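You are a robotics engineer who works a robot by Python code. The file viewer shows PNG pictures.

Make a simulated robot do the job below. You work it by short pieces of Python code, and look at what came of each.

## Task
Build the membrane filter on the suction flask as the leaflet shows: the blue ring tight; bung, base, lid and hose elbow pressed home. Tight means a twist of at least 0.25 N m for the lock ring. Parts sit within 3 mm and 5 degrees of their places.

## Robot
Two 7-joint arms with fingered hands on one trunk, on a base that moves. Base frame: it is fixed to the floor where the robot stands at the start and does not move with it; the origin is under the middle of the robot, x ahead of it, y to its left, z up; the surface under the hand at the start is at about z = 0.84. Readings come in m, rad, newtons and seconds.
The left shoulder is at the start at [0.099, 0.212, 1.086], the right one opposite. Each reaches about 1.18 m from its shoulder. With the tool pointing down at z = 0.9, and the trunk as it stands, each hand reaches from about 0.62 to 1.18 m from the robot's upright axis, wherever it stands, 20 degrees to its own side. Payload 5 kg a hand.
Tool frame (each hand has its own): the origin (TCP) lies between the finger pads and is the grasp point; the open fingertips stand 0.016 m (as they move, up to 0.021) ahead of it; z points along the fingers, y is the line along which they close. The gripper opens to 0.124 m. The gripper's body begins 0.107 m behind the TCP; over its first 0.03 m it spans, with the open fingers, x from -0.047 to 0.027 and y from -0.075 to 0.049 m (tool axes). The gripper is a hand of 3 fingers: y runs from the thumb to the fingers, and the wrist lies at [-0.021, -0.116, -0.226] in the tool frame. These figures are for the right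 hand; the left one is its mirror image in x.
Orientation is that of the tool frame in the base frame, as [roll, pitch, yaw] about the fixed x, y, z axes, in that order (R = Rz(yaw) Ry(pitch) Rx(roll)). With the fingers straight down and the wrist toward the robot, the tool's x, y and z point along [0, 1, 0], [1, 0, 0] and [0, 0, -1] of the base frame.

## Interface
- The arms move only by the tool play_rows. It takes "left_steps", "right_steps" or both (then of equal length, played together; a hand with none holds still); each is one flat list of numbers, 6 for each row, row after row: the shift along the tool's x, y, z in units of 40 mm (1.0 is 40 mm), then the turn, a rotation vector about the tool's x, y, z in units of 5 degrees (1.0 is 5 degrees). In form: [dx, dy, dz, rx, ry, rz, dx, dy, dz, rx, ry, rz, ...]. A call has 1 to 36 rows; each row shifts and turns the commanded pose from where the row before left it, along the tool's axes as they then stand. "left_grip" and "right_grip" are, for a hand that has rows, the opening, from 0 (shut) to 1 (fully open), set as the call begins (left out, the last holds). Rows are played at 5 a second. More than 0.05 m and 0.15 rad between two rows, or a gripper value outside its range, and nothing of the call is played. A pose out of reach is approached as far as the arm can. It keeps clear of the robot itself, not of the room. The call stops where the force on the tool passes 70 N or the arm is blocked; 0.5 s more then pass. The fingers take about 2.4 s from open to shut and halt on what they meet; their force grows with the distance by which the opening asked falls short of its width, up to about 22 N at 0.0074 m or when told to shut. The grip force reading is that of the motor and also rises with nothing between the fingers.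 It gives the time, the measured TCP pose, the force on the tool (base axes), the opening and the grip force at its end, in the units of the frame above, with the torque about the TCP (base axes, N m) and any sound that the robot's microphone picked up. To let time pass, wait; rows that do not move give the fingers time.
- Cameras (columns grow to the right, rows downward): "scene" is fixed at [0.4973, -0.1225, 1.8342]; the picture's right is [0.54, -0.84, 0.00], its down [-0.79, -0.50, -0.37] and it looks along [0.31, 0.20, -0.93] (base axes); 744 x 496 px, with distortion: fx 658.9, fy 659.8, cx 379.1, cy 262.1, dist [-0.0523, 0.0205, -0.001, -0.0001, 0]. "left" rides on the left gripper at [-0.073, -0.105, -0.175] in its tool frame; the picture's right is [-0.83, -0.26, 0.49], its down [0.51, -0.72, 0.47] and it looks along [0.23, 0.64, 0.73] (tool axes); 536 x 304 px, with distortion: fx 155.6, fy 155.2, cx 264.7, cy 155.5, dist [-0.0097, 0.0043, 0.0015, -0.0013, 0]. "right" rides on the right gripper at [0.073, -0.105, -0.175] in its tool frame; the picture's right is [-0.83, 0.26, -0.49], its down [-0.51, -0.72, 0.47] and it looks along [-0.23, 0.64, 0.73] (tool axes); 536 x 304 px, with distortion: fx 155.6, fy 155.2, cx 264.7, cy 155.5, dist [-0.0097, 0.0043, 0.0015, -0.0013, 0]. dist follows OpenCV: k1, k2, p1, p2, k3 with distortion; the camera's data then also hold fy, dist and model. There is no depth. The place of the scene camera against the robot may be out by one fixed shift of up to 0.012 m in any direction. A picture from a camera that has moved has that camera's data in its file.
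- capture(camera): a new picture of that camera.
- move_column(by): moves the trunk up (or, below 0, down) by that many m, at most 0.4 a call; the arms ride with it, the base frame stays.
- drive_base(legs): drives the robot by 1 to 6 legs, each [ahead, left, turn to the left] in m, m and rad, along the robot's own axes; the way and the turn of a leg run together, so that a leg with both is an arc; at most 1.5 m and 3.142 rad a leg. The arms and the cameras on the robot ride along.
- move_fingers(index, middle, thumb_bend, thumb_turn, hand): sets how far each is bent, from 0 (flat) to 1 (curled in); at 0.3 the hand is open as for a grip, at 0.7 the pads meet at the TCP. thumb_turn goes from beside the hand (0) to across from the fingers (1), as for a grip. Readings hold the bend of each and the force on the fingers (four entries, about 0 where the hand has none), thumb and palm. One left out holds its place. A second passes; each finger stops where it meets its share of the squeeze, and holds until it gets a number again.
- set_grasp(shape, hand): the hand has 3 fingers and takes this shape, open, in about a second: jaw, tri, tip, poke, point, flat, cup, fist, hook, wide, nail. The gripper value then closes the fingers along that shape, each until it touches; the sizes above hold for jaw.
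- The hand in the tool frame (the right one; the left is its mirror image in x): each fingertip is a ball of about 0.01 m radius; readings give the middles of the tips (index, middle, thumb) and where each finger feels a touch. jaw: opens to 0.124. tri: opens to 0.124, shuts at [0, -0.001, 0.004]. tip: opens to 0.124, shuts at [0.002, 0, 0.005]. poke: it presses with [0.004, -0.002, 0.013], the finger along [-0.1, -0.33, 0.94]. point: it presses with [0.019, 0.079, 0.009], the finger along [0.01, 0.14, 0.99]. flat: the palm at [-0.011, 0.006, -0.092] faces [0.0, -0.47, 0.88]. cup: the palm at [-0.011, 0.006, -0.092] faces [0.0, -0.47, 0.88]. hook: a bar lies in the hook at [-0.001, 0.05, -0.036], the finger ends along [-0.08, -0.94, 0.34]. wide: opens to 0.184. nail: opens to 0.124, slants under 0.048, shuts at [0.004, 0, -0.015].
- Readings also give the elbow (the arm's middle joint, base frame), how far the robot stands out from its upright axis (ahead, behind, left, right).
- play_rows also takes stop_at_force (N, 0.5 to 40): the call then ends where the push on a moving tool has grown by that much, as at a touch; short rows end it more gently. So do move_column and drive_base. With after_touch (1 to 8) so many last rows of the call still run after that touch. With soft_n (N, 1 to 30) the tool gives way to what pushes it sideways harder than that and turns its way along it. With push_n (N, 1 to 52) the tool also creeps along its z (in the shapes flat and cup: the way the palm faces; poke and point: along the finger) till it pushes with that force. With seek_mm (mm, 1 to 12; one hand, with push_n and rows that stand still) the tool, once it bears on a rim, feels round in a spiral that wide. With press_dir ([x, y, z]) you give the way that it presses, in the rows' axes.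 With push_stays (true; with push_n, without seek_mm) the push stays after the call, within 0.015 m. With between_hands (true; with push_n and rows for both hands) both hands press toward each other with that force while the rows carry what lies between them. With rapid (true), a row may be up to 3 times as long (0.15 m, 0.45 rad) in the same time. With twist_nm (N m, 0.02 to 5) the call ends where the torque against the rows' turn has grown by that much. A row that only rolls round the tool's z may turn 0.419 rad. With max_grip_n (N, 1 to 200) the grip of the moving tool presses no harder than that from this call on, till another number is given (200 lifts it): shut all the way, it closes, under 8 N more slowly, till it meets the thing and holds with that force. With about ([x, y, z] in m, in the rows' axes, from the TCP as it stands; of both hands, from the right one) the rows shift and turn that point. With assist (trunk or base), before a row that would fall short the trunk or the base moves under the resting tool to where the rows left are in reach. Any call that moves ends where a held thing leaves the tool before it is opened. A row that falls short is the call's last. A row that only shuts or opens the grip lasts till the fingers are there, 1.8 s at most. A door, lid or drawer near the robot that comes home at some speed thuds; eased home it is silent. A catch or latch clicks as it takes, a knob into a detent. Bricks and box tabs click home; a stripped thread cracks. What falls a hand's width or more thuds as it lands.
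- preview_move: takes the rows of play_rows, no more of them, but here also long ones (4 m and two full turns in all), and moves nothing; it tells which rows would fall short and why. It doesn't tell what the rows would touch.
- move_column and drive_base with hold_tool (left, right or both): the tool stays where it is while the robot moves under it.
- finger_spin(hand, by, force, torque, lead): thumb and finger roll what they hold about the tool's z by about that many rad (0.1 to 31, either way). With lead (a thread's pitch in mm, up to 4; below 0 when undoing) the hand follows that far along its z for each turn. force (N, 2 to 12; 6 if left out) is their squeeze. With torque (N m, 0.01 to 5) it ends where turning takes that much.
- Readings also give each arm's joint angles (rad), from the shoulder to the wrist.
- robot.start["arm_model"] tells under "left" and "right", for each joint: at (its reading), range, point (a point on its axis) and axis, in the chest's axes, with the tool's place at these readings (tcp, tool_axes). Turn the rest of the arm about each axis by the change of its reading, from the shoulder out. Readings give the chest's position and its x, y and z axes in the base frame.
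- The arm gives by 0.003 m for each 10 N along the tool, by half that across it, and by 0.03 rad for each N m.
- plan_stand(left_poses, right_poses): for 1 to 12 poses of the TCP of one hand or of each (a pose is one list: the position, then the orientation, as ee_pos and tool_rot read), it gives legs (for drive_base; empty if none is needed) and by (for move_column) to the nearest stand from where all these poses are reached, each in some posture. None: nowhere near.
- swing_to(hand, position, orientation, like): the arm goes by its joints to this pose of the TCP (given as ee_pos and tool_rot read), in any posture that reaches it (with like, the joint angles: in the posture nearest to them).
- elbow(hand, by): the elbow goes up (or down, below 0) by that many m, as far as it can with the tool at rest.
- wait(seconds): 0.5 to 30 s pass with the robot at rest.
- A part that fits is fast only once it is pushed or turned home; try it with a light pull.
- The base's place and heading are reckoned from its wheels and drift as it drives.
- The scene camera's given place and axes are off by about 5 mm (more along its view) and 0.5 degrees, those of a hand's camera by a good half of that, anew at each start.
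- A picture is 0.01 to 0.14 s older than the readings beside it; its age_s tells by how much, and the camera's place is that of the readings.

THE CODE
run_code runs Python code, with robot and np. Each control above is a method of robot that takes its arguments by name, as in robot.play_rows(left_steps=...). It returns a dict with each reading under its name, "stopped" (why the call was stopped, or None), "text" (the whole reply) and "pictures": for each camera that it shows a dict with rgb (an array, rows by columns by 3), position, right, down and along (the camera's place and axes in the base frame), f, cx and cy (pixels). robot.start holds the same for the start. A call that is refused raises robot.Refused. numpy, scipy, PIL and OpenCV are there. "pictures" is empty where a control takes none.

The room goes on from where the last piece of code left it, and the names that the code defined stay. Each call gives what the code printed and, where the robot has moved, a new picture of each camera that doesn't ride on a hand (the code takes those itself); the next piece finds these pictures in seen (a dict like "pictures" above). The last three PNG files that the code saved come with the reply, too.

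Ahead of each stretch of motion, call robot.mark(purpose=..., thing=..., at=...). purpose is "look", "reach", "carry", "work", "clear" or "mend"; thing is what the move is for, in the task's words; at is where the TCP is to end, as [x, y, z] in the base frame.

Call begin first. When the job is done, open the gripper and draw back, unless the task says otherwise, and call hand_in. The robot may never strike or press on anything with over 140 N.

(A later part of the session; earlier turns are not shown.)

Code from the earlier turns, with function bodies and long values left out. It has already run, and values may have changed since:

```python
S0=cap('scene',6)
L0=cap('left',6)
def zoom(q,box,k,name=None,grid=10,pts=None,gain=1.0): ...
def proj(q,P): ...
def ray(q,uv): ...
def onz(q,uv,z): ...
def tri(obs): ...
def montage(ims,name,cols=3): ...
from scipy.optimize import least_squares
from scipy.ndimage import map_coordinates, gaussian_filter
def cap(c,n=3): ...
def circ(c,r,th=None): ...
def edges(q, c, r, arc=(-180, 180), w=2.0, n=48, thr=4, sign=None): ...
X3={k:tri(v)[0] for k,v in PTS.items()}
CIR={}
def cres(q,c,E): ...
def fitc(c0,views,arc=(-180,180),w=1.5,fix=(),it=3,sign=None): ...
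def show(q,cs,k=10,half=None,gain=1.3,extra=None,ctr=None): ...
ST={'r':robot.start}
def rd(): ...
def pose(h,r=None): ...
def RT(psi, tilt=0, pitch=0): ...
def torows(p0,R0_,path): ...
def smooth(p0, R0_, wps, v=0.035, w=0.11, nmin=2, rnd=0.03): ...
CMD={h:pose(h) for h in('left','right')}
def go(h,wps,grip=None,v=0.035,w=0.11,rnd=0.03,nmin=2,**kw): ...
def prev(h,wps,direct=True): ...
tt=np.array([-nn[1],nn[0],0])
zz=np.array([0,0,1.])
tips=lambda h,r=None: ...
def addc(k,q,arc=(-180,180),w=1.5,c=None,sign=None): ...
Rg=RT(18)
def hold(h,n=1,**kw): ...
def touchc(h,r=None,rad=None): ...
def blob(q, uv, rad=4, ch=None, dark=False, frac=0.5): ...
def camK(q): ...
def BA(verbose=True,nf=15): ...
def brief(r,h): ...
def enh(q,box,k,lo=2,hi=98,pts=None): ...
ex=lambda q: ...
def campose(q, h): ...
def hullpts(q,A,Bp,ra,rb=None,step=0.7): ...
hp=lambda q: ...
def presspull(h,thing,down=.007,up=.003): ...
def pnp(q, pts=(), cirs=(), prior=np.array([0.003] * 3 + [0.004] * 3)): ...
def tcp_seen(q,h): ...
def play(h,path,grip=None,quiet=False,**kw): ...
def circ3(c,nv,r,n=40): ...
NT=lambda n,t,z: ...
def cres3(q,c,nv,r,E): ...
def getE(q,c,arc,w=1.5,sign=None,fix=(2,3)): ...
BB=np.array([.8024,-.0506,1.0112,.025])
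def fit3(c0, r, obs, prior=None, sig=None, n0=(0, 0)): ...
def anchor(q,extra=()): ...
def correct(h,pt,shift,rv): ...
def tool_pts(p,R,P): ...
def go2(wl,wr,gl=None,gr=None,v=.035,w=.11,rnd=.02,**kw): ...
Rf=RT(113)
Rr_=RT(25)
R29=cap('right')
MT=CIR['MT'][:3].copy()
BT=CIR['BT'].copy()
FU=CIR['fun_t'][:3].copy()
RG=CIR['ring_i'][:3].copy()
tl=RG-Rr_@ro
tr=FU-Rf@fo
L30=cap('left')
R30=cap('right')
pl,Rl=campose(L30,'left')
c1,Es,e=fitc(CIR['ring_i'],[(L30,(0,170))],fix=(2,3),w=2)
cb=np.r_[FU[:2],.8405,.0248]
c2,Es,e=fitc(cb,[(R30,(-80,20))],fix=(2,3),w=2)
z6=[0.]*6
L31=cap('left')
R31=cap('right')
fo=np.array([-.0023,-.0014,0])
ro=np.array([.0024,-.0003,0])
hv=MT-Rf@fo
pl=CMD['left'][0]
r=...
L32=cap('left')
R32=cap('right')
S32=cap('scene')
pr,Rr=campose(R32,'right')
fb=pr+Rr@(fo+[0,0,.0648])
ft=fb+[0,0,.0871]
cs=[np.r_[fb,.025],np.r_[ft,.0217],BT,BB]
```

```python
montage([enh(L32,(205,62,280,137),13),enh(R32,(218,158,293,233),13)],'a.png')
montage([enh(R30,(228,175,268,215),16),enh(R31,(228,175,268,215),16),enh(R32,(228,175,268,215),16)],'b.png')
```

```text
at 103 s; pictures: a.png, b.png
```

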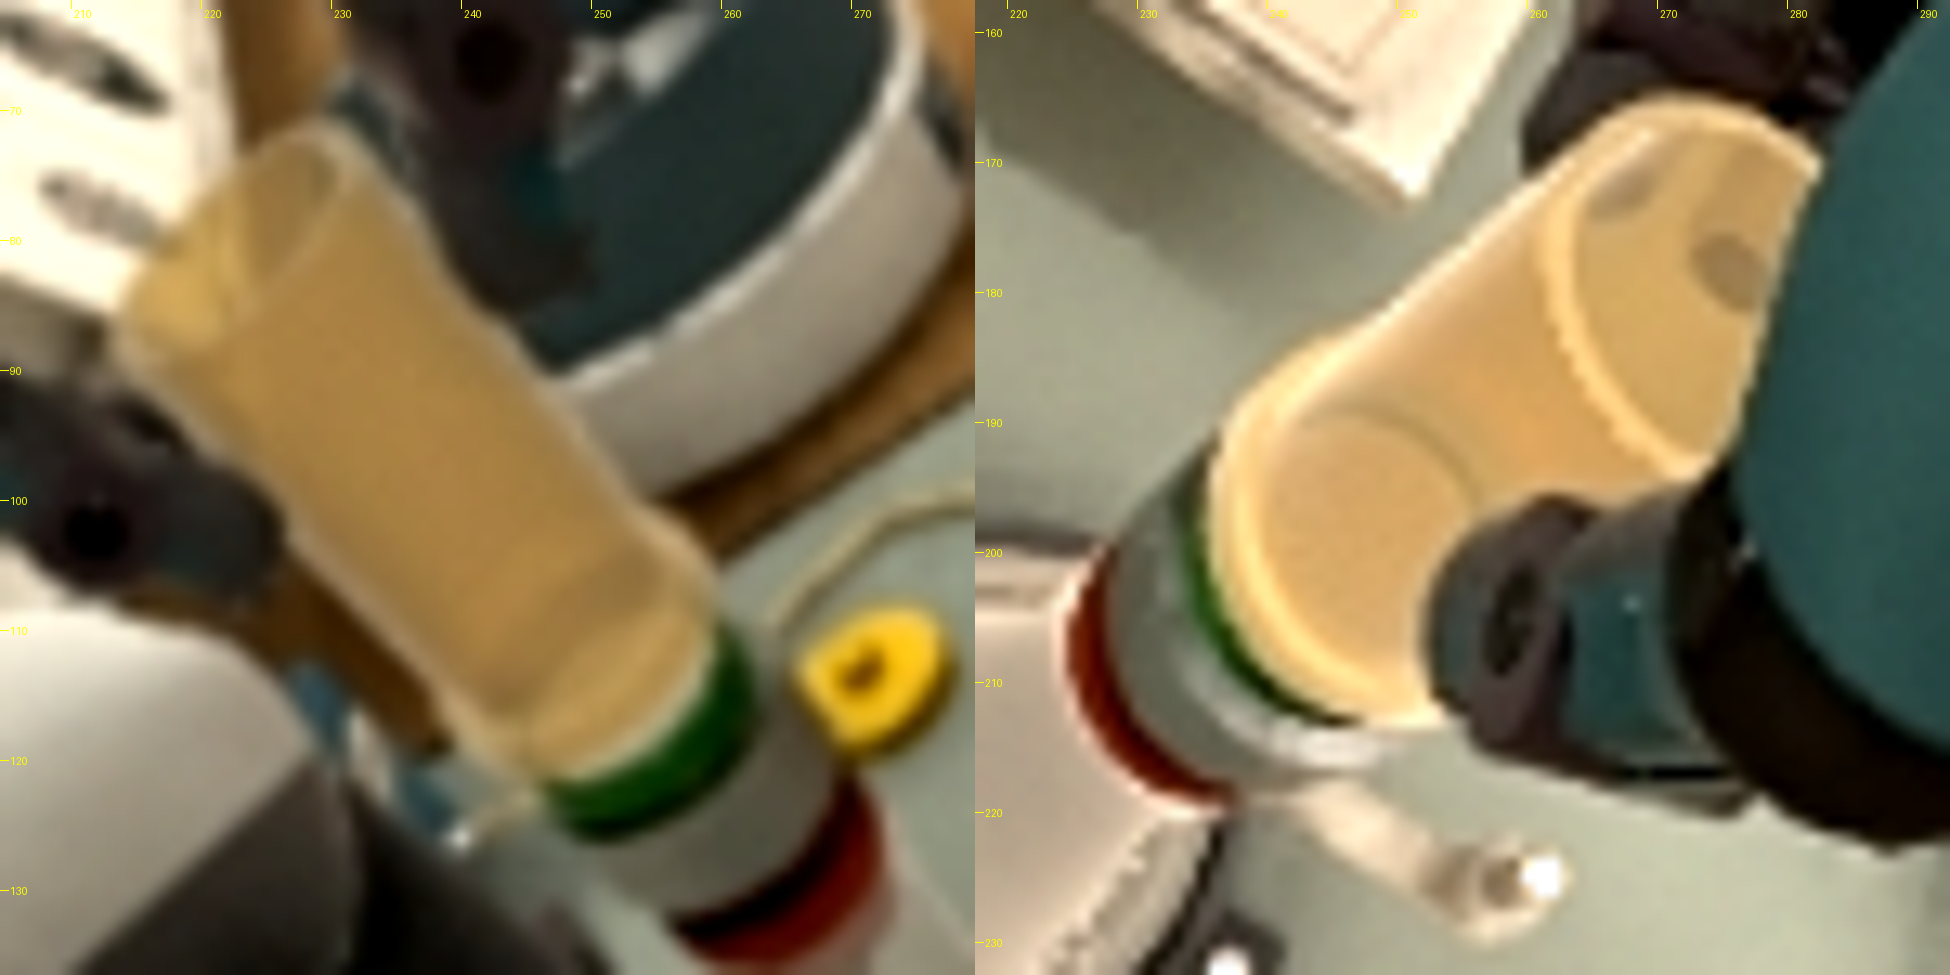

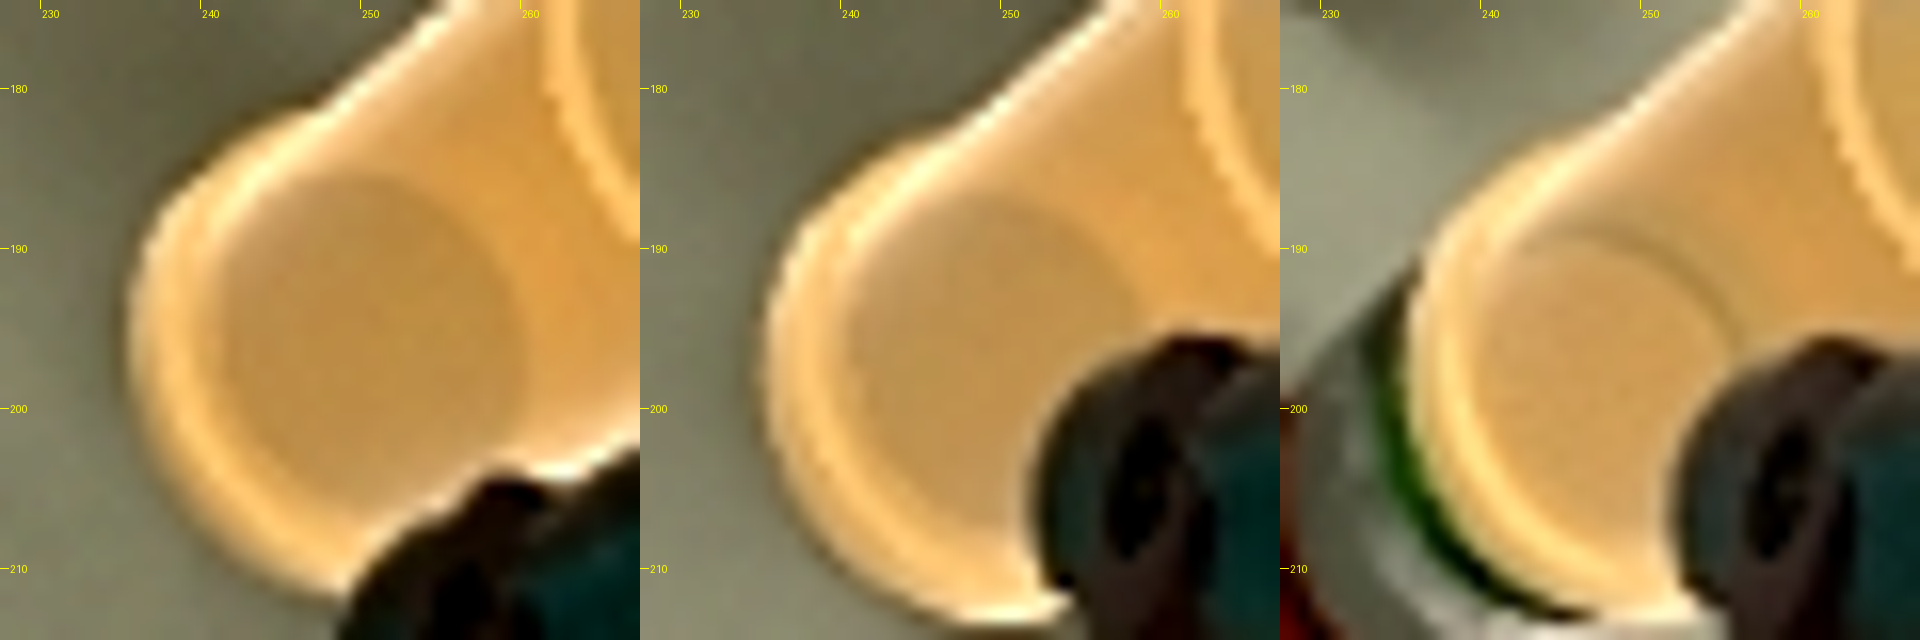

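```python
def hull(q,A,Bp,ra,rb=None):
    rb=ra if rb is None else rb
    A=np.array(A,float);Bp=np.array(Bp,float);d=(A-Bp)/np.linalg.norm(A-Bp)
    e1=np.cross(d,[0,1,0]);e1/=np.linalg.norm(e1);e2=np.cross(d,e1);th=np.linspace(0,2*np.pi,72,endpoint=False)
    c=np.outer(np.cos(th),e1)+np.outer(np.sin(th),e2)
    P=proj(q,np.r_[A+ra*c,Bp+rb*c])
    from scipy.spatial import ConvexHull
    return ConvexHull(P).equations
def hdist(eq,U): return (U@eq[:,:2].T+eq[:,2]).max(1)
def hedges(q,A,Bp,ra,keep,w=1.5,sign=None,thr=4,step=.8):
    P=hullpts(q,A,Bp,ra,step=step);eq=hull(q,A,Bp,ra)
    P=P[[keep(u,v) for u,v in P]];N=eq[(P@eq[:,:2].T+eq[:,2]).argmax(1),:2]
    if 'fl' not in q: q['fl']=[gaussian_filter(q['rgb'][...,k].astype(float),0.5) for k in range(3)]
    d=np.arange(-w-.5,w+.51,0.1);X=P[:,None,:]+N[:,None,:]*d[None,:,None]
    V=np.stack([map_coordinates(q['fl'][k],[X[...,1],X[...,0]],order=3,mode='nearest') for k in range(3)],-1)
    G=V[:,10:]-V[:,:-10];dd=d[5:-5][:G.shape[1]]
    g=np.linalg.norm(G,axis=2) if sign is None else G@np.array(sign,float)/np.linalg.norm(sign)
    j=g.argmax(1);ok=(j>0)&(j<g.shape[1]-1)&(g.max(1)>thr)
    return (P+N*dd[j][:,None])[ok]
# flange size from the funnel standing on the table
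R30['d']=np.zeros(6)
Et30=getE(R30,CIR['fun_t'],(150,230),w=1.5);print(Et30[:,:2].mean(0))
ctop,Es,e=fitc(CIR['fun_t'],[(R30,(170,260))],fix=(2,3),w=1.5,sign=(-1,-.7,-.2));print(ctop,e,Es[0][1][:,:2].round(0)[[0,-1]])
U30=hedges(R30,[*FU[:2],.841],[*FU[:2],.847],.0248,lambda u,v:u<246,sign=(-1,-.6,0))
U29=hedges(R29,[*FU[:2],.841],[*FU[:2],.847],.0248,lambda u,v:u<238 or (v>214 and u<244),sign=(-1,-.6,0))
US=hedges(S0,[*FU[:2],.841],[*FU[:2],.847],.0248,lambda u,v:v>249 or (u<510 and v>237),sign=(-1,-.6,0))
def f(x): return np.concatenate([hdist(hull(q,[*FU[:2],x[0]],[*FU[:2],x[1]],x[2]),U) for q,U in((R30,U30),(R29,U29),(S0,US))])
s=least_squares(f,[.841,.847,.0248],loss='soft_l1',f_scale=.3,x_scale=.001);print(s.x,np.sqrt(np.mean(s.fun**2)))
montage([enh(R30,(228,158,288,218),10,pts=[U30,Es[0][1][:,:2]]),enh(R29,(218,170,278,230),10,pts=[U29]),enh(S0,(495,208,555,268),10,pts=[US])],'a.png')
```

```text
[280.2853 166.7971]
[ 0.9814 -0.0943  0.9276  0.0217] [0.12] [[284. 170.]
 [271. 164.]]
[0.8457 0.8457 0.0251] 0.28439153375881654
at 103 s; pictures: a.png
```

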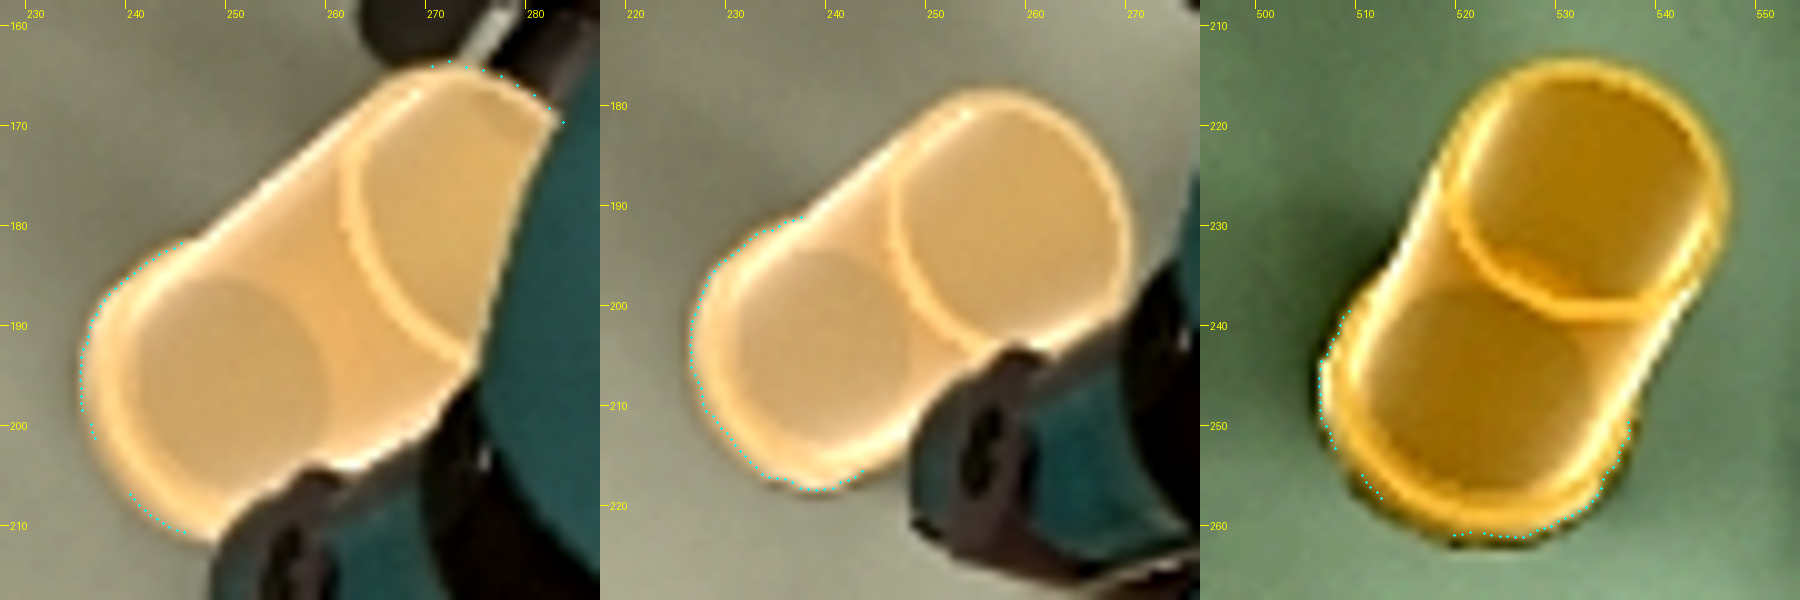

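```python
BT=CIR['BT'].copy();BB=np.r_[BT[:2],1.011,.025];BGb=np.array([.8032,-.0512,.9892,.0229])
def anchor2(q,cs,ps,prior=np.array([.0012]*3+[.0015]*3)):
    q['d']=np.zeros(6)
    for it in range(2):
        C=[(c,edges(q,c[:3],c[3],arc,w=w_,sign=s_)) for c,arc,w_,s_ in cs]
        P=[(X,blob(q,proj(q,X)[0],rad)) for X,rad in ps]
        d0=q['d'].copy();d,e=pnp(q,P,C,prior)
    print(q['cam'],'d',d,e,[np.round([cres(q,c,E).mean(),cres(q,c,E).std()],2).tolist() for c,E in C])
anchor2(R32,[(BB,(-55,35),1.5,(0.2,-1,-1)),(BGb,(-45,40),1.5,(1,1,1))],[(X3['scrR'],3.5),(X3['scrL'],3.5)])
anchor2(L32,[(BB,(-55,55),1.5,(-.5,-1,-1)),(CIR['lid_t'],(100,260),1.5,None)],[(X3['scrL'],3)])
def funobs(q,fb,ft,kf,kt,sf=(-1,-.6,0),st=(-1,-.6,0)):
    ax=(ft-fb)/np.linalg.norm(ft-fb)
    return hedges(q,fb+.0025*ax,fb+.0065*ax,.025,kf,sign=sf),hedges(q,fb+.01*ax,ft,.0217,kt,sign=st)
def funfit(obs,fb0,sig):
    def f(x):
        b=x[:3];ax=np.array([x[3],x[4],1.]);ax/=np.linalg.norm(ax);r_=[]
        for q,Uf,Ut in obs:
            if len(Uf): r_.append(hdist(hull(q,b+.0025*ax,b+.0065*ax,.025),Uf)/.25/np.sqrt(max(1,len(Uf)/8)))
            if len(Ut): r_.append(hdist(hull(q,b+.01*ax,b+.087*ax,.0217),Ut)/.25/np.sqrt(max(1,len(Ut)/8)))
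        return np.concatenate(r_+[(x-np.r_[fb0,0,0])/sig])
    s=least_squares(f,np.r_[fb0,0,0],loss='soft_l1',f_scale=1.5,x_scale=[.001]*3+[.01]*2)
    return s.x,np.sqrt(np.diag(np.linalg.inv(s.jac.T@s.jac)))
kf=lambda u,v:u<246 or (v>210 and u<250);kt=lambda u,v:(251<u<281 and v<183 and u+v<452)
for q,z in((R30,.8405),(R31,.8405)):
    q['d']=np.zeros(6);b=np.r_[FU[:2],z]+(0 if q is R30 else -.002*Rf[:,1])
    o=[(q,*funobs(q,b,b+.087*zz,kf,kt))];x,s=funfit(o,b,np.array([.003,.003,.0002,.05,.05]));p,R=campose(q,'right');print('table',x,R.T@(x[:3]-p))
p,R=tcp_seen(R32,'right');fb=p+R@[-.0023,-.0014,.0648];print('tcp',p,'fb',fb)
oR=(R32,*funobs(R32,fb,fb+.087*zz,kf,kt))
oL=(L32,*funobs(L32,fb,fb+.087*zz,lambda u,v:(u>253 and v<107) or (u<243 and v>114),lambda u,v:(u>231 and u<252 and v<0.9*u-120) or (215<u<237 and v>u-130 and v>88),sf=(-1,-1,-.5),st=(-1,-1,-.5)))
for o in([oR],[oL],[oR,oL]): print(funfit(o,fb,np.array([.003,.003,.0007,.05,.05])))
x,s=funfit([oR,oL],fb,np.array([.003,.003,.0007,.05,.05]))
ax=np.array([x[3],x[4],1.]);hp=lambda q:[hullpts(q,x[:3]+.0025*ax,x[:3]+.0065*ax,.025,step=1.5),hullpts(q,x[:3]+.01*ax,x[:3]+.087*ax,.0217,step=1.5),proj(q,circ(BB[:3],.025))]
montage([enh(L32,(205,62,280,137),13,pts=hp(L32)),enh(R32,(218,158,293,233),13,pts=hp(R32))],'a.png')
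montage([enh(L32,(205,62,280,137),13,pts=oL[1:]),enh(R32,(218,158,293,233),13,pts=oR[1:])],'b.png')
```

```text
right d [-0.0013  0.0004  0.0003 -0.001  -0.001   0.    ] [ 1.2 -0.9  0.8 -1.3] [[-0.29, 0.13], [0.25, 0.2]]
left d [-0.0002  0.001   0.0001  0.0008 -0.0002 -0.0004] [-0.7  0.2] [[-0.06, 0.3], [-0.07, 0.38]]
table [ 0.9826 -0.0942  0.8405 -0.0158  0.0018] [-0.0016  0.0017  0.0648]
table [ 0.98   -0.0955  0.8405  0.0082  0.0093] [-0.0019 -0.0014  0.0649]
tcp [ 0.8039 -0.0469  1.1153] fb [ 0.8034 -0.0498  1.0505]
(array([ 0.8032, -0.0494,  1.0505,  0.0022,  0.0159]), array([0.0003, 0.0002, 0.0007, 0.0088, 0.004 ]))
(array([ 0.8032, -0.0485,  1.0523, -0.0293,  0.0741]), array([0.0008, 0.0015, 0.001 , 0.0181, 0.0314]))
(array([ 0.8034, -0.0494,  1.0506,  0.0033,  0.0157]), array([0.0002, 0.0002, 0.0003, 0.0047, 0.0039]))
at 103 s; pictures: a.png, b.png
```

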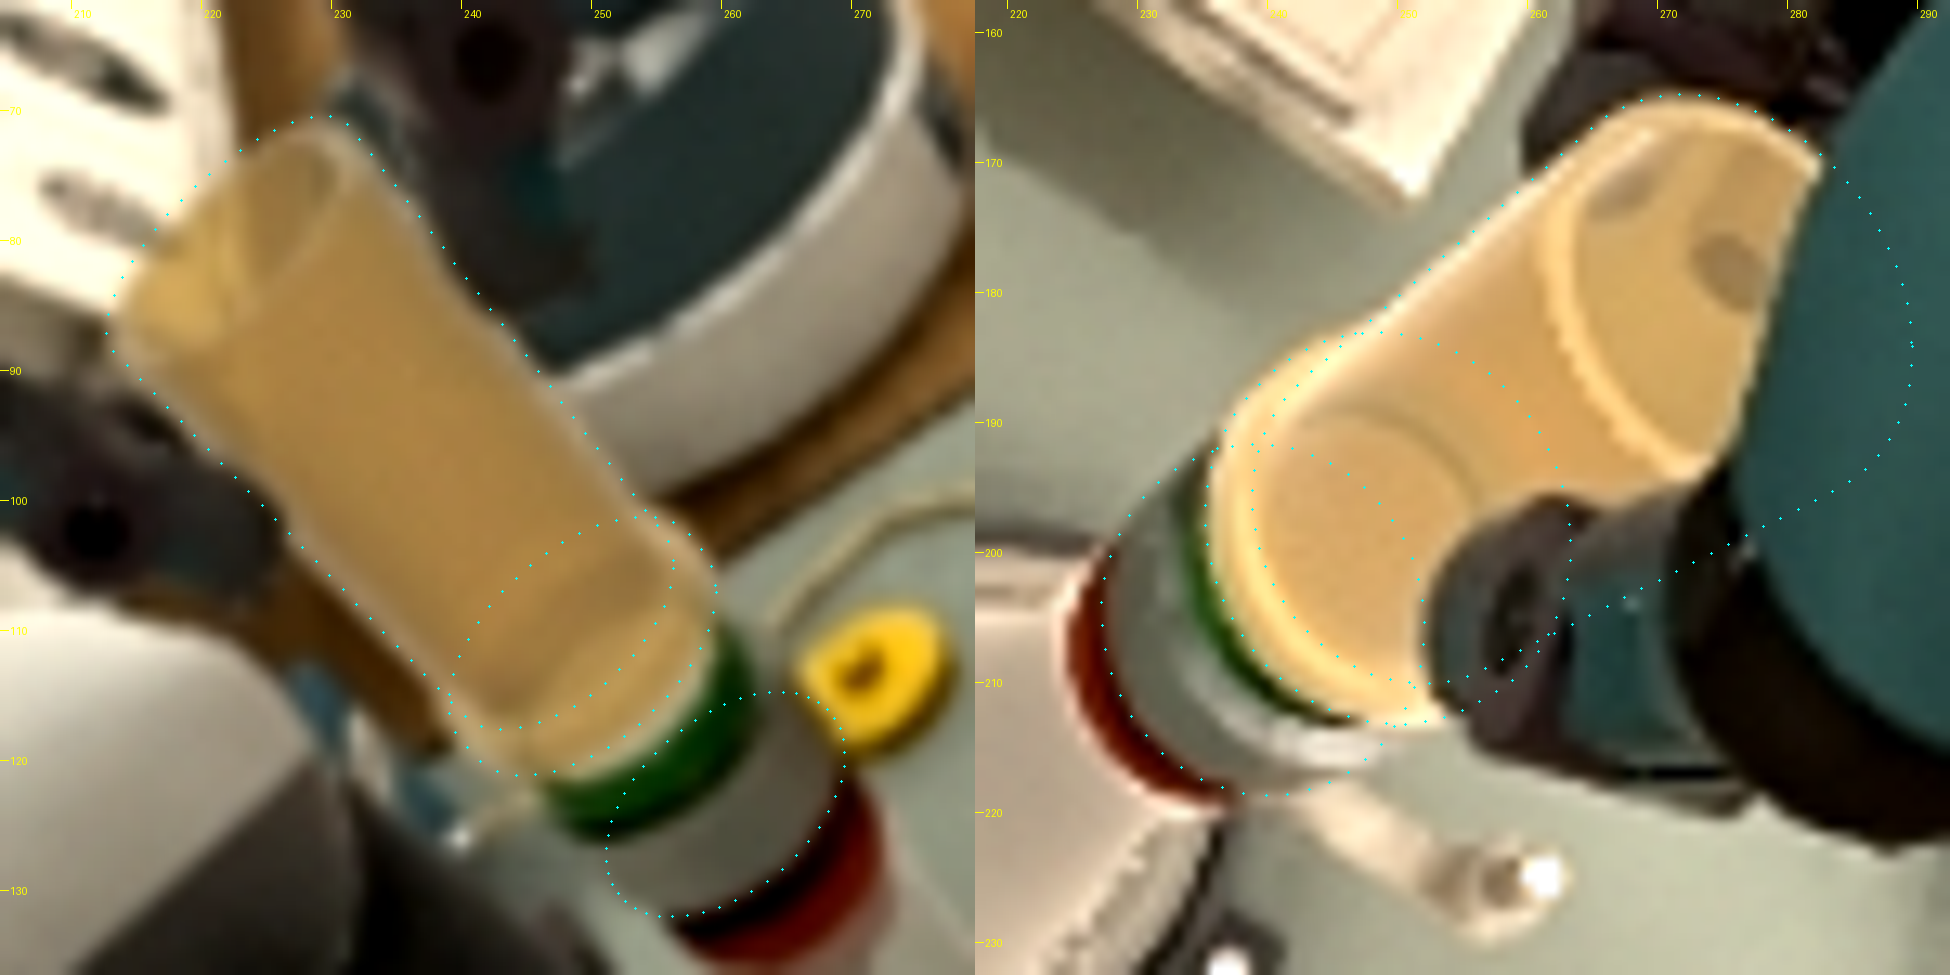

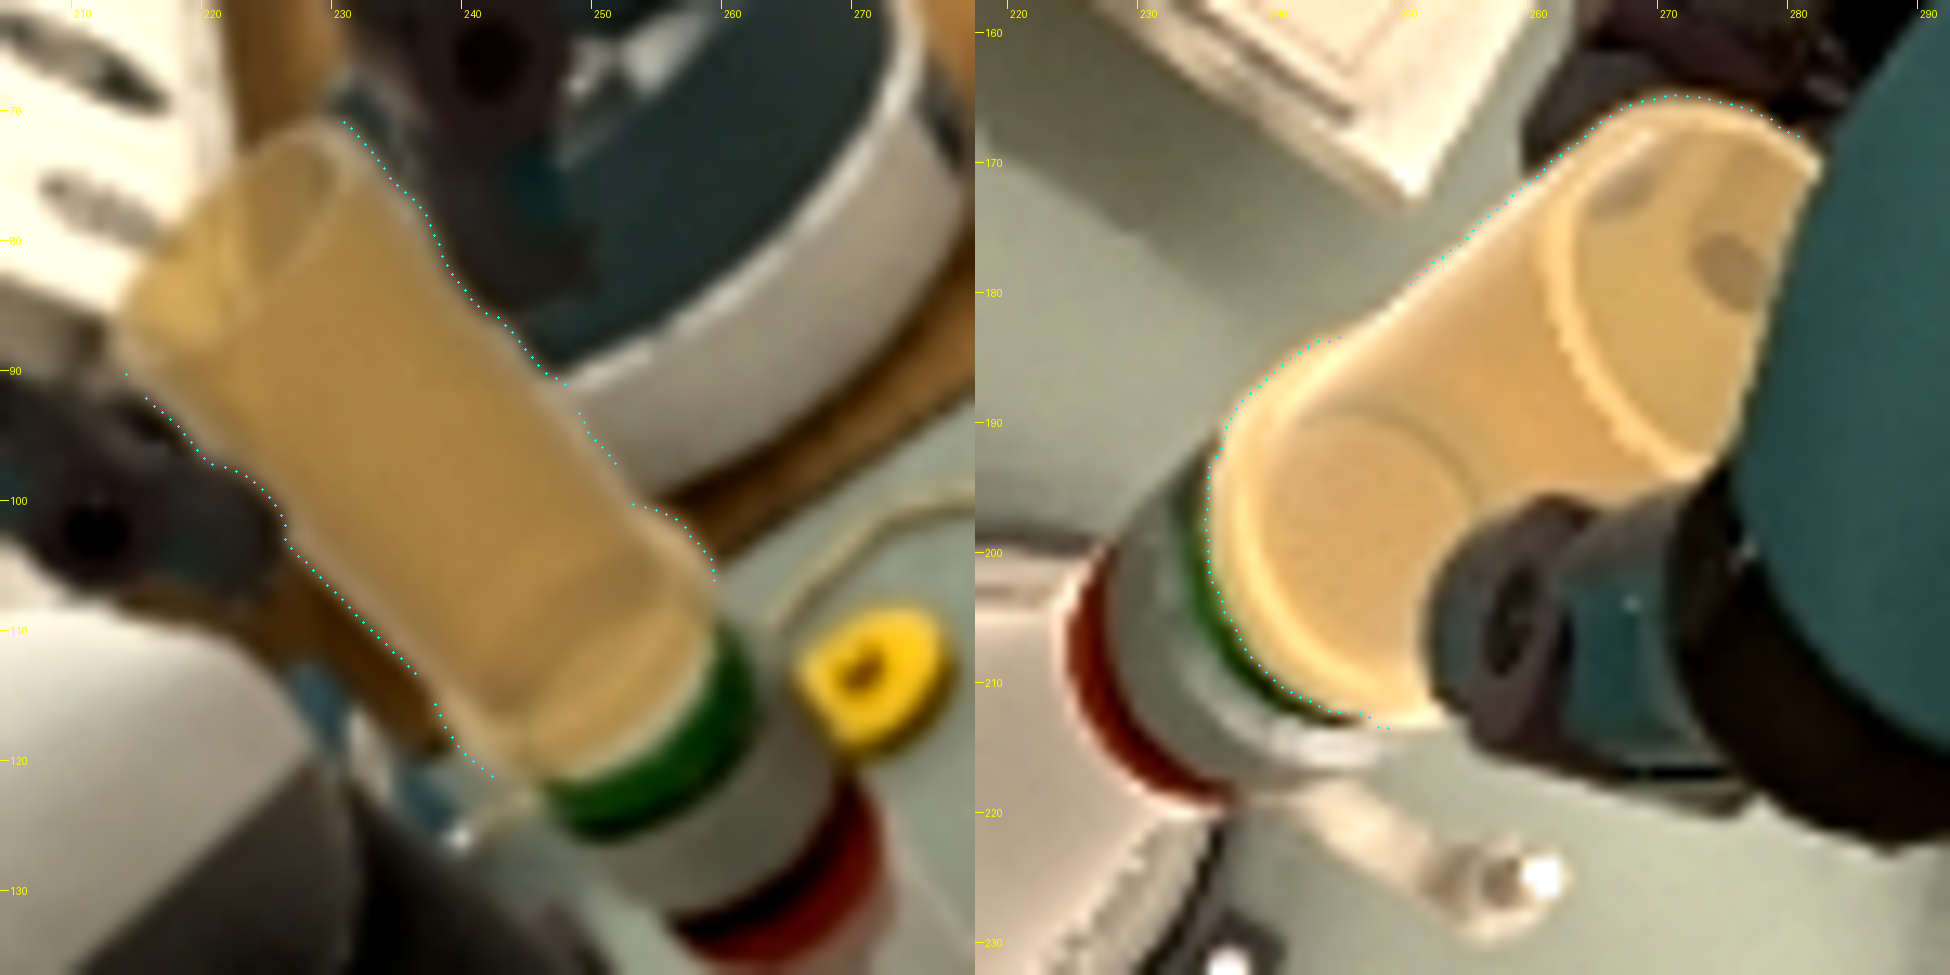

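```python
p,R=CMD['right']
p1,R1_=correct('right',p+R@[-.002,-.0014,.0648],np.array([-.0002,-.0011,0]),[.011,0,0])
path=[(p1-.002*zz,R1_)]+[(p1-d*zz,R1_) for d in np.arange(.0045,.0226,.0018)]
r=play('right',path,stop_at_force=2.5)
L33=cap('left');R33=cap('right')
anchor2(R33,[(BB,(-55,35),1.5,(0.2,-1,-1)),(BGb,(-45,40),1.5,(1,1,1))],[(X3['scrR'],3.5),(X3['scrL'],3.5)])
L33['d']=L32['d'].copy()
p,R=tcp_seen(R33,'right');fb=p+R@[-.0019,-.0014,.0648];print('tcp',p,campose(R33,'right')[0],'fb',fb)
cs=[np.r_[fb,.025],np.r_[fb+.087*zz,.0217],BT,BB]
montage([show(L33,cs,12,40,gain=1.4),show(R33,cs,12,40,gain=1.2)],'a.png')
```

```text
right t 105.8 | p [ 0.805  -0.0489  1.1028] rpy [179.7  -0.5 113.3] F [0.5, -0.3, 0.1] T [0.01, -0.03, 0.03] w 0.0344 gf 12.1
   tips [[0.0091, 0.025, 0.0047], [-0.0152, 0.0241, 0.0045], [-0.0003, -0.032, 0.004]] ff [8.4, 4.6, 0.1, 0.1, 12.7, 0.1] touch [[0.0059, 0.0181, 0.0046], [-0.012, 0.0179, 0.004], [0.001, -0.0245, 0.0032]]
   NOTE ["right joints allow a turn about the tool's z of: [2.793, -0.349]", "stopped in row 10 (right hand): the force on the tool changed by as much as was asked; the commanded pose now lies on the row's line, as far along as the tool got"]
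right d [-0.0009  0.0002  0.0002 -0.001  -0.001   0.    ] [ 1.3 -0.7  1.  -1.3] [[-0.18, 0.15], [0.1, 0.15]]
tcp [ 0.8031 -0.0488  1.101 ] [ 0.8033 -0.0493  1.1015] fb [ 0.8027 -0.0504  1.0362]
at 106 s; pictures: scene, a.png
```

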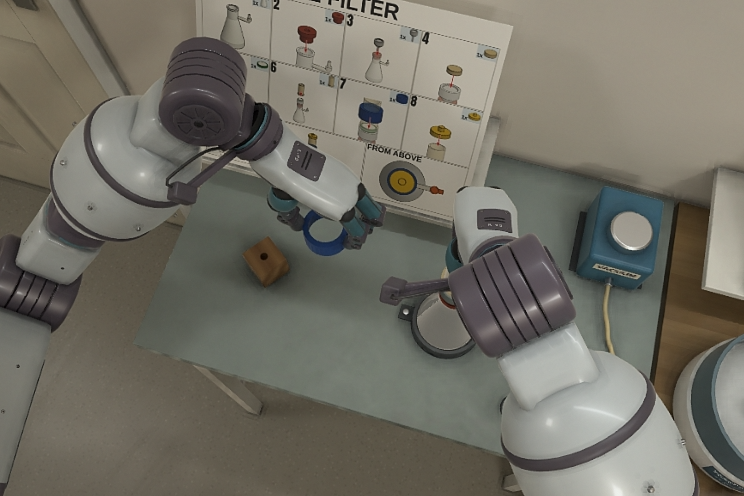

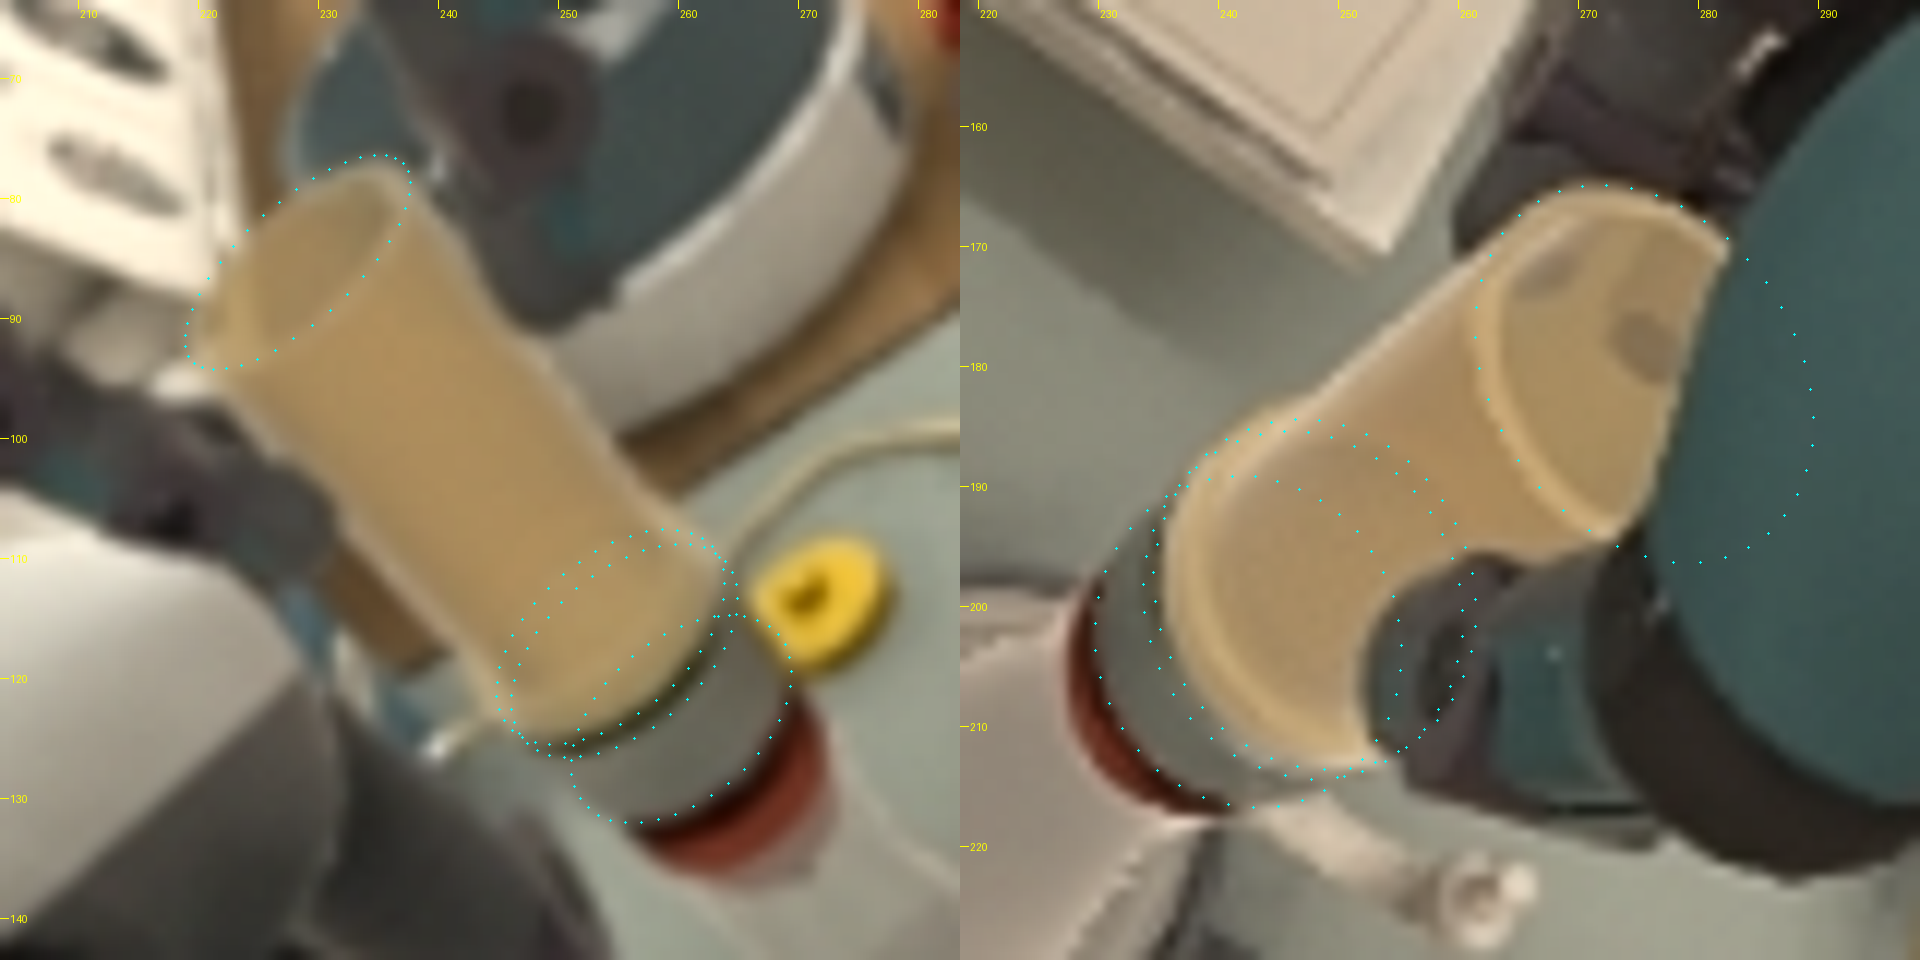

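```python
robot.mark(purpose='clear',thing='funnel',at=[.82,-.10,1.15])
r=hold('right',2,grip=.56)
CMD['right']=(np.array([.8038,-.0490,1.1018]),CMD['right'][1])
p,R=CMD['right']
LD=CIR['lid_t'][:3].copy();Rl_=RT(108)
robot.mark(purpose='reach',thing='lid',at=[LD[0],LD[1],.857])
r=go('right',[(p+.055*zz,None),(p+.06*zz-.07*tt,Rl_),(LD+[0,.02,.20],None),(LD+[0,0,.045],None)],v=.035,rnd=.015)
L34=cap('left');R34=cap('right');S34=cap('scene')
print(r['right_joint angles'])
fb=np.array([.803,-.0504,1.0365]);cs=[np.r_[fb+.004*zz,.025],np.r_[fb+.087*zz,.0217],BB]
L34['d']=L32['d'].copy()
montage([show(L34,cs,8,40,gain=1.3),show(S34,cs,8,40,gain=1.2),show(R34,[CIR['lid_t']],12,26,gain=1.2)],'a.png')
zoom(R34,(0,0,536,304),3,'b.png',grid=20,gain=1.1)
```

```text
right t 107.6 | p [ 0.8045 -0.0485  1.1032] rpy [179.7  -0.6 113.2] F [-0.09, 0.16, 0.3] T [0.03, 0.03, -0.01] w 0.0691 gf 0.0
   tips [[0.0081, 0.0443, 0.0042], [-0.0153, 0.044, 0.005], [0.0001, -0.0458, 0.0034]] ff [0.0, 0.1, 0.0, 0.1, 0.0, 0.0] touch None
   NOTE ["right joints allow a turn about the tool's z of: [2.793, -0.349]"]
right t 111.1 | p [ 0.8533 -0.2616  0.9   ] rpy [179.8   0.1 108.1] F [-0.5, 0.2, 0.9] T [0.01, 0.0, 0.0] w 0.0692 gf 0.1
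   tips [[0.0081, 0.0443, 0.0042], [-0.0153, 0.044, 0.005], [0.0001, -0.0458, 0.0034]] ff [0.0, 0.0, 0.1, 0.1, 0.0, 0.0] touch None
   NOTE ["right joints allow a turn about the tool's z of: [5.934, -0.175]"]
[1.923, 0.925, -1.108, 1.705, -1.967, 1.229, -2.723]
at 111 s; pictures: scene, a.png, b.png
```

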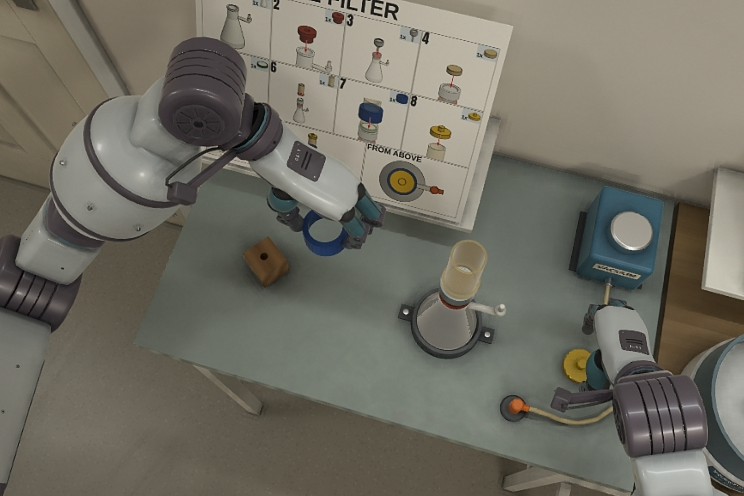

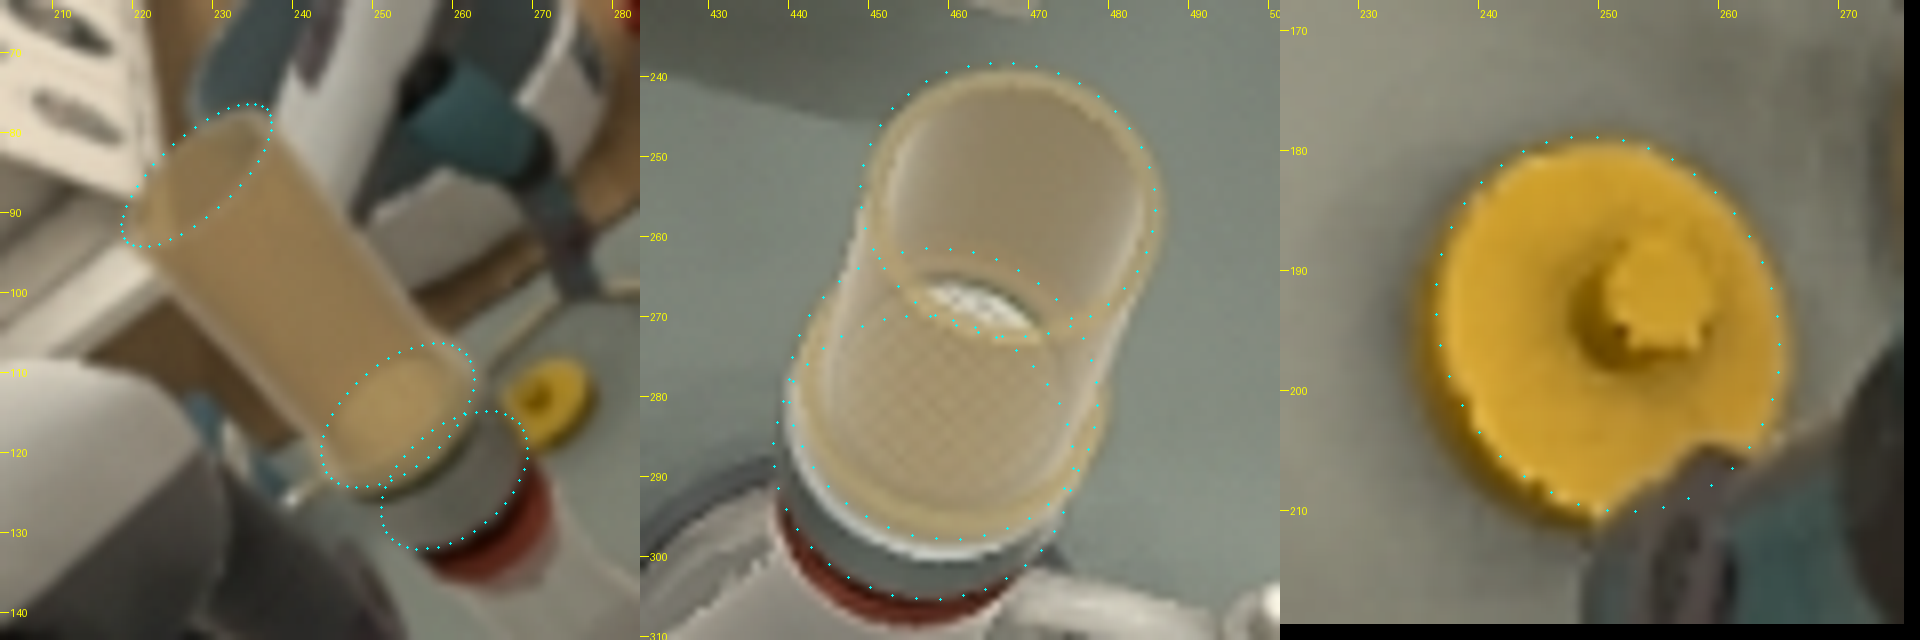

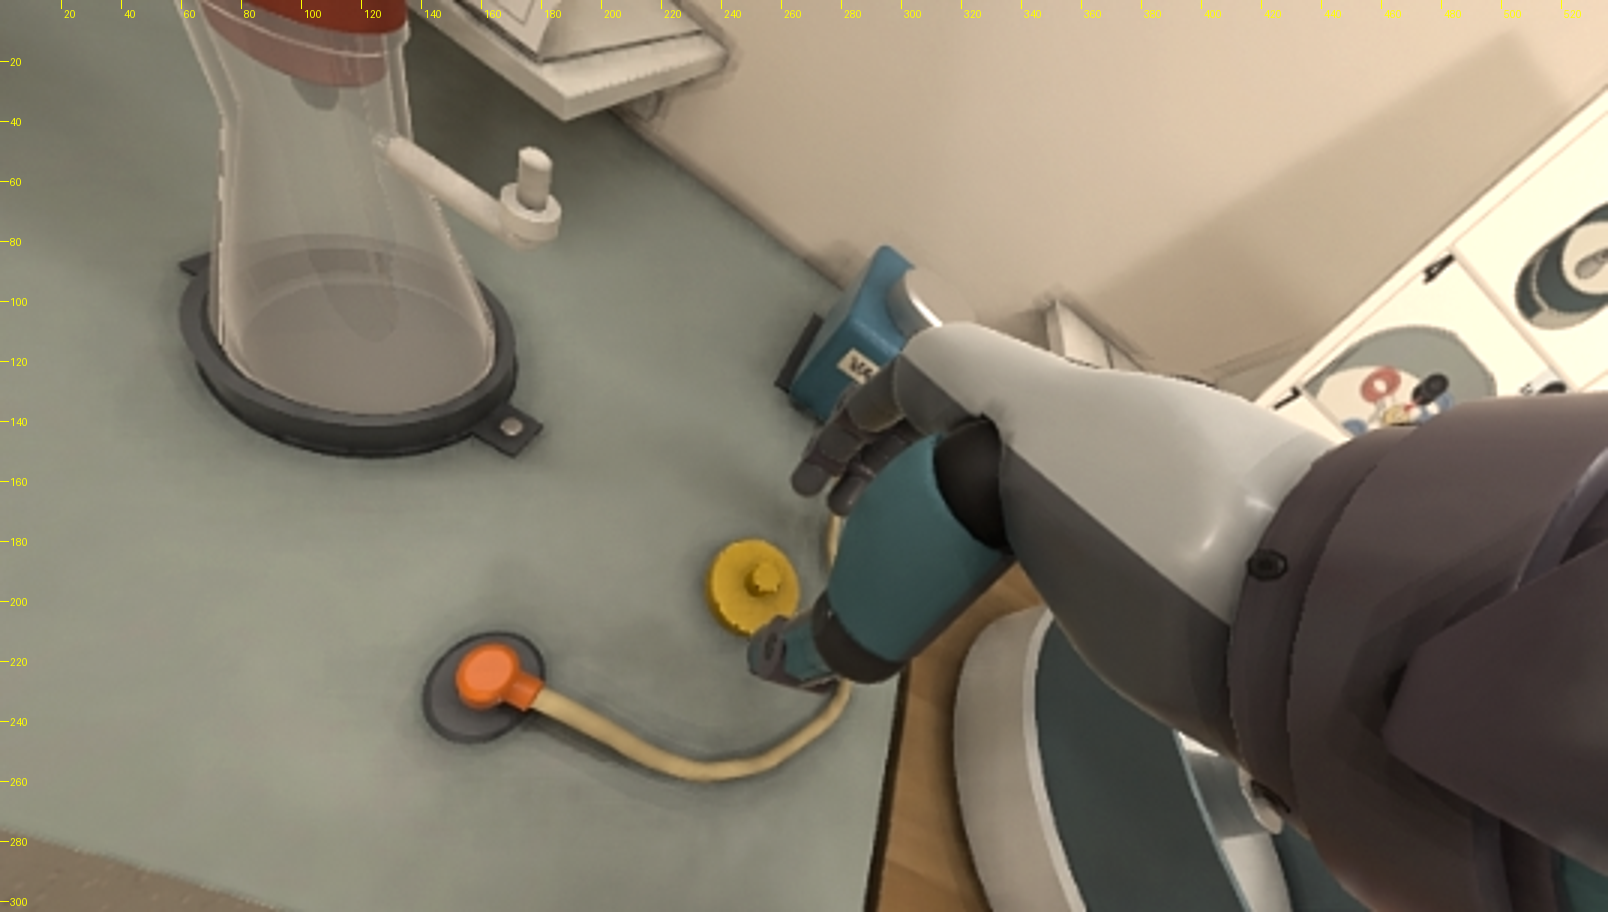

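```python
FT,Es,e=fitc([.803,-.0506,1.1225,.0217],[(S34,(80,280)),(L34,(100,260))],fix=(3,),w=1.2);print('funnel top',FT,e)
for z in(1.122,1.123,1.124): print(fitc([.803,-.0506,z,.0217],[(S34,(80,280))],fix=(2,),w=1.2,sign=(-1,-.6,.3))[::2])
FF,Es,e=fitc([.803,-.0506,1.041,.025],[(S34,(-90,90))],fix=(2,),w=1.0,sign=(0,.5,1));print('flange',FF,e)
# lid
R34['d']=np.zeros(6)
print(pnp(R34,[(X3['scrR'],blob(R34,(170,142),4.5)),(X3['elb'],(163,224.5))],[(CIR['lid_t'],getE(R34,CIR['lid_t'],(110,280),w=1.5))],prior=np.array([.001]*3+[.0015]*3)))
lt=CIR['lid_t']
print('lid bottom',fitc([*lt[:2],.842,.0256],[(R34,(-50,50)),(L32,(-50,50)),(L0,(-40,40))],fix=(0,1,3),w=1.2,sign=(0,.3,1))[::2])
print('lid top near',fitc([*lt[:2],.853,.0256],[(R34,(-50,50)),(L0,(-40,40))],fix=(0,1,3),w=1.2,sign=(-1,-1,0))[::2])
print('knob',fitc([*lt[:2],.865,.0075],[(R34,(-70,70)),(S0,(-70,70))],fix=(0,1),w=1.2,sign=(-1,-1,0))[::2])
montage([enh(R34,(230,172,272,214),15,pts=[proj(R34,circ([*lt[:2],z],r_)) for z,r_ in((.841,.0256),(.852,.0256),(.852,.0075),(.865,.0075))]),enh(L0,(488,20,536,68),13,pts=[proj(L0,circ([*lt[:2],z],r_)) for z,r_ in((.841,.0256),(.852,.0256),(.865,.0075))]),enh(R34,(135,200,195,260),10)],'a.png')
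```

```text
funnel top [ 0.8032 -0.0516  1.1225  0.0217] [0.16, 0.41]
(array([ 0.803 , -0.0517,  1.122 ,  0.022 ]), [0.09])
(array([ 0.8026, -0.0518,  1.123 ,  0.022 ]), [0.09])
(array([ 0.8021, -0.0518,  1.124 ,  0.0219]), [0.1])
flange [ 0.7996 -0.0519  1.041   0.0226] [0.27]
(array([-0.0009, -0.0016, -0.0012,  0.0006,  0.0002, -0.0017]), array([-0.8, -1.9, -0.4, -6.8]))
lid bottom (array([ 0.8512, -0.2603,  0.8416,  0.0256]), [0.35, 0.12, 0.13])
lid top near (array([ 0.8512, -0.2603,  0.8525,  0.0256]), [0.31, 0.24])
knob (array([ 0.8512, -0.2603,  0.8631,  0.0068]), [0.41, 0.14])
at 111 s; pictures: a.png
```

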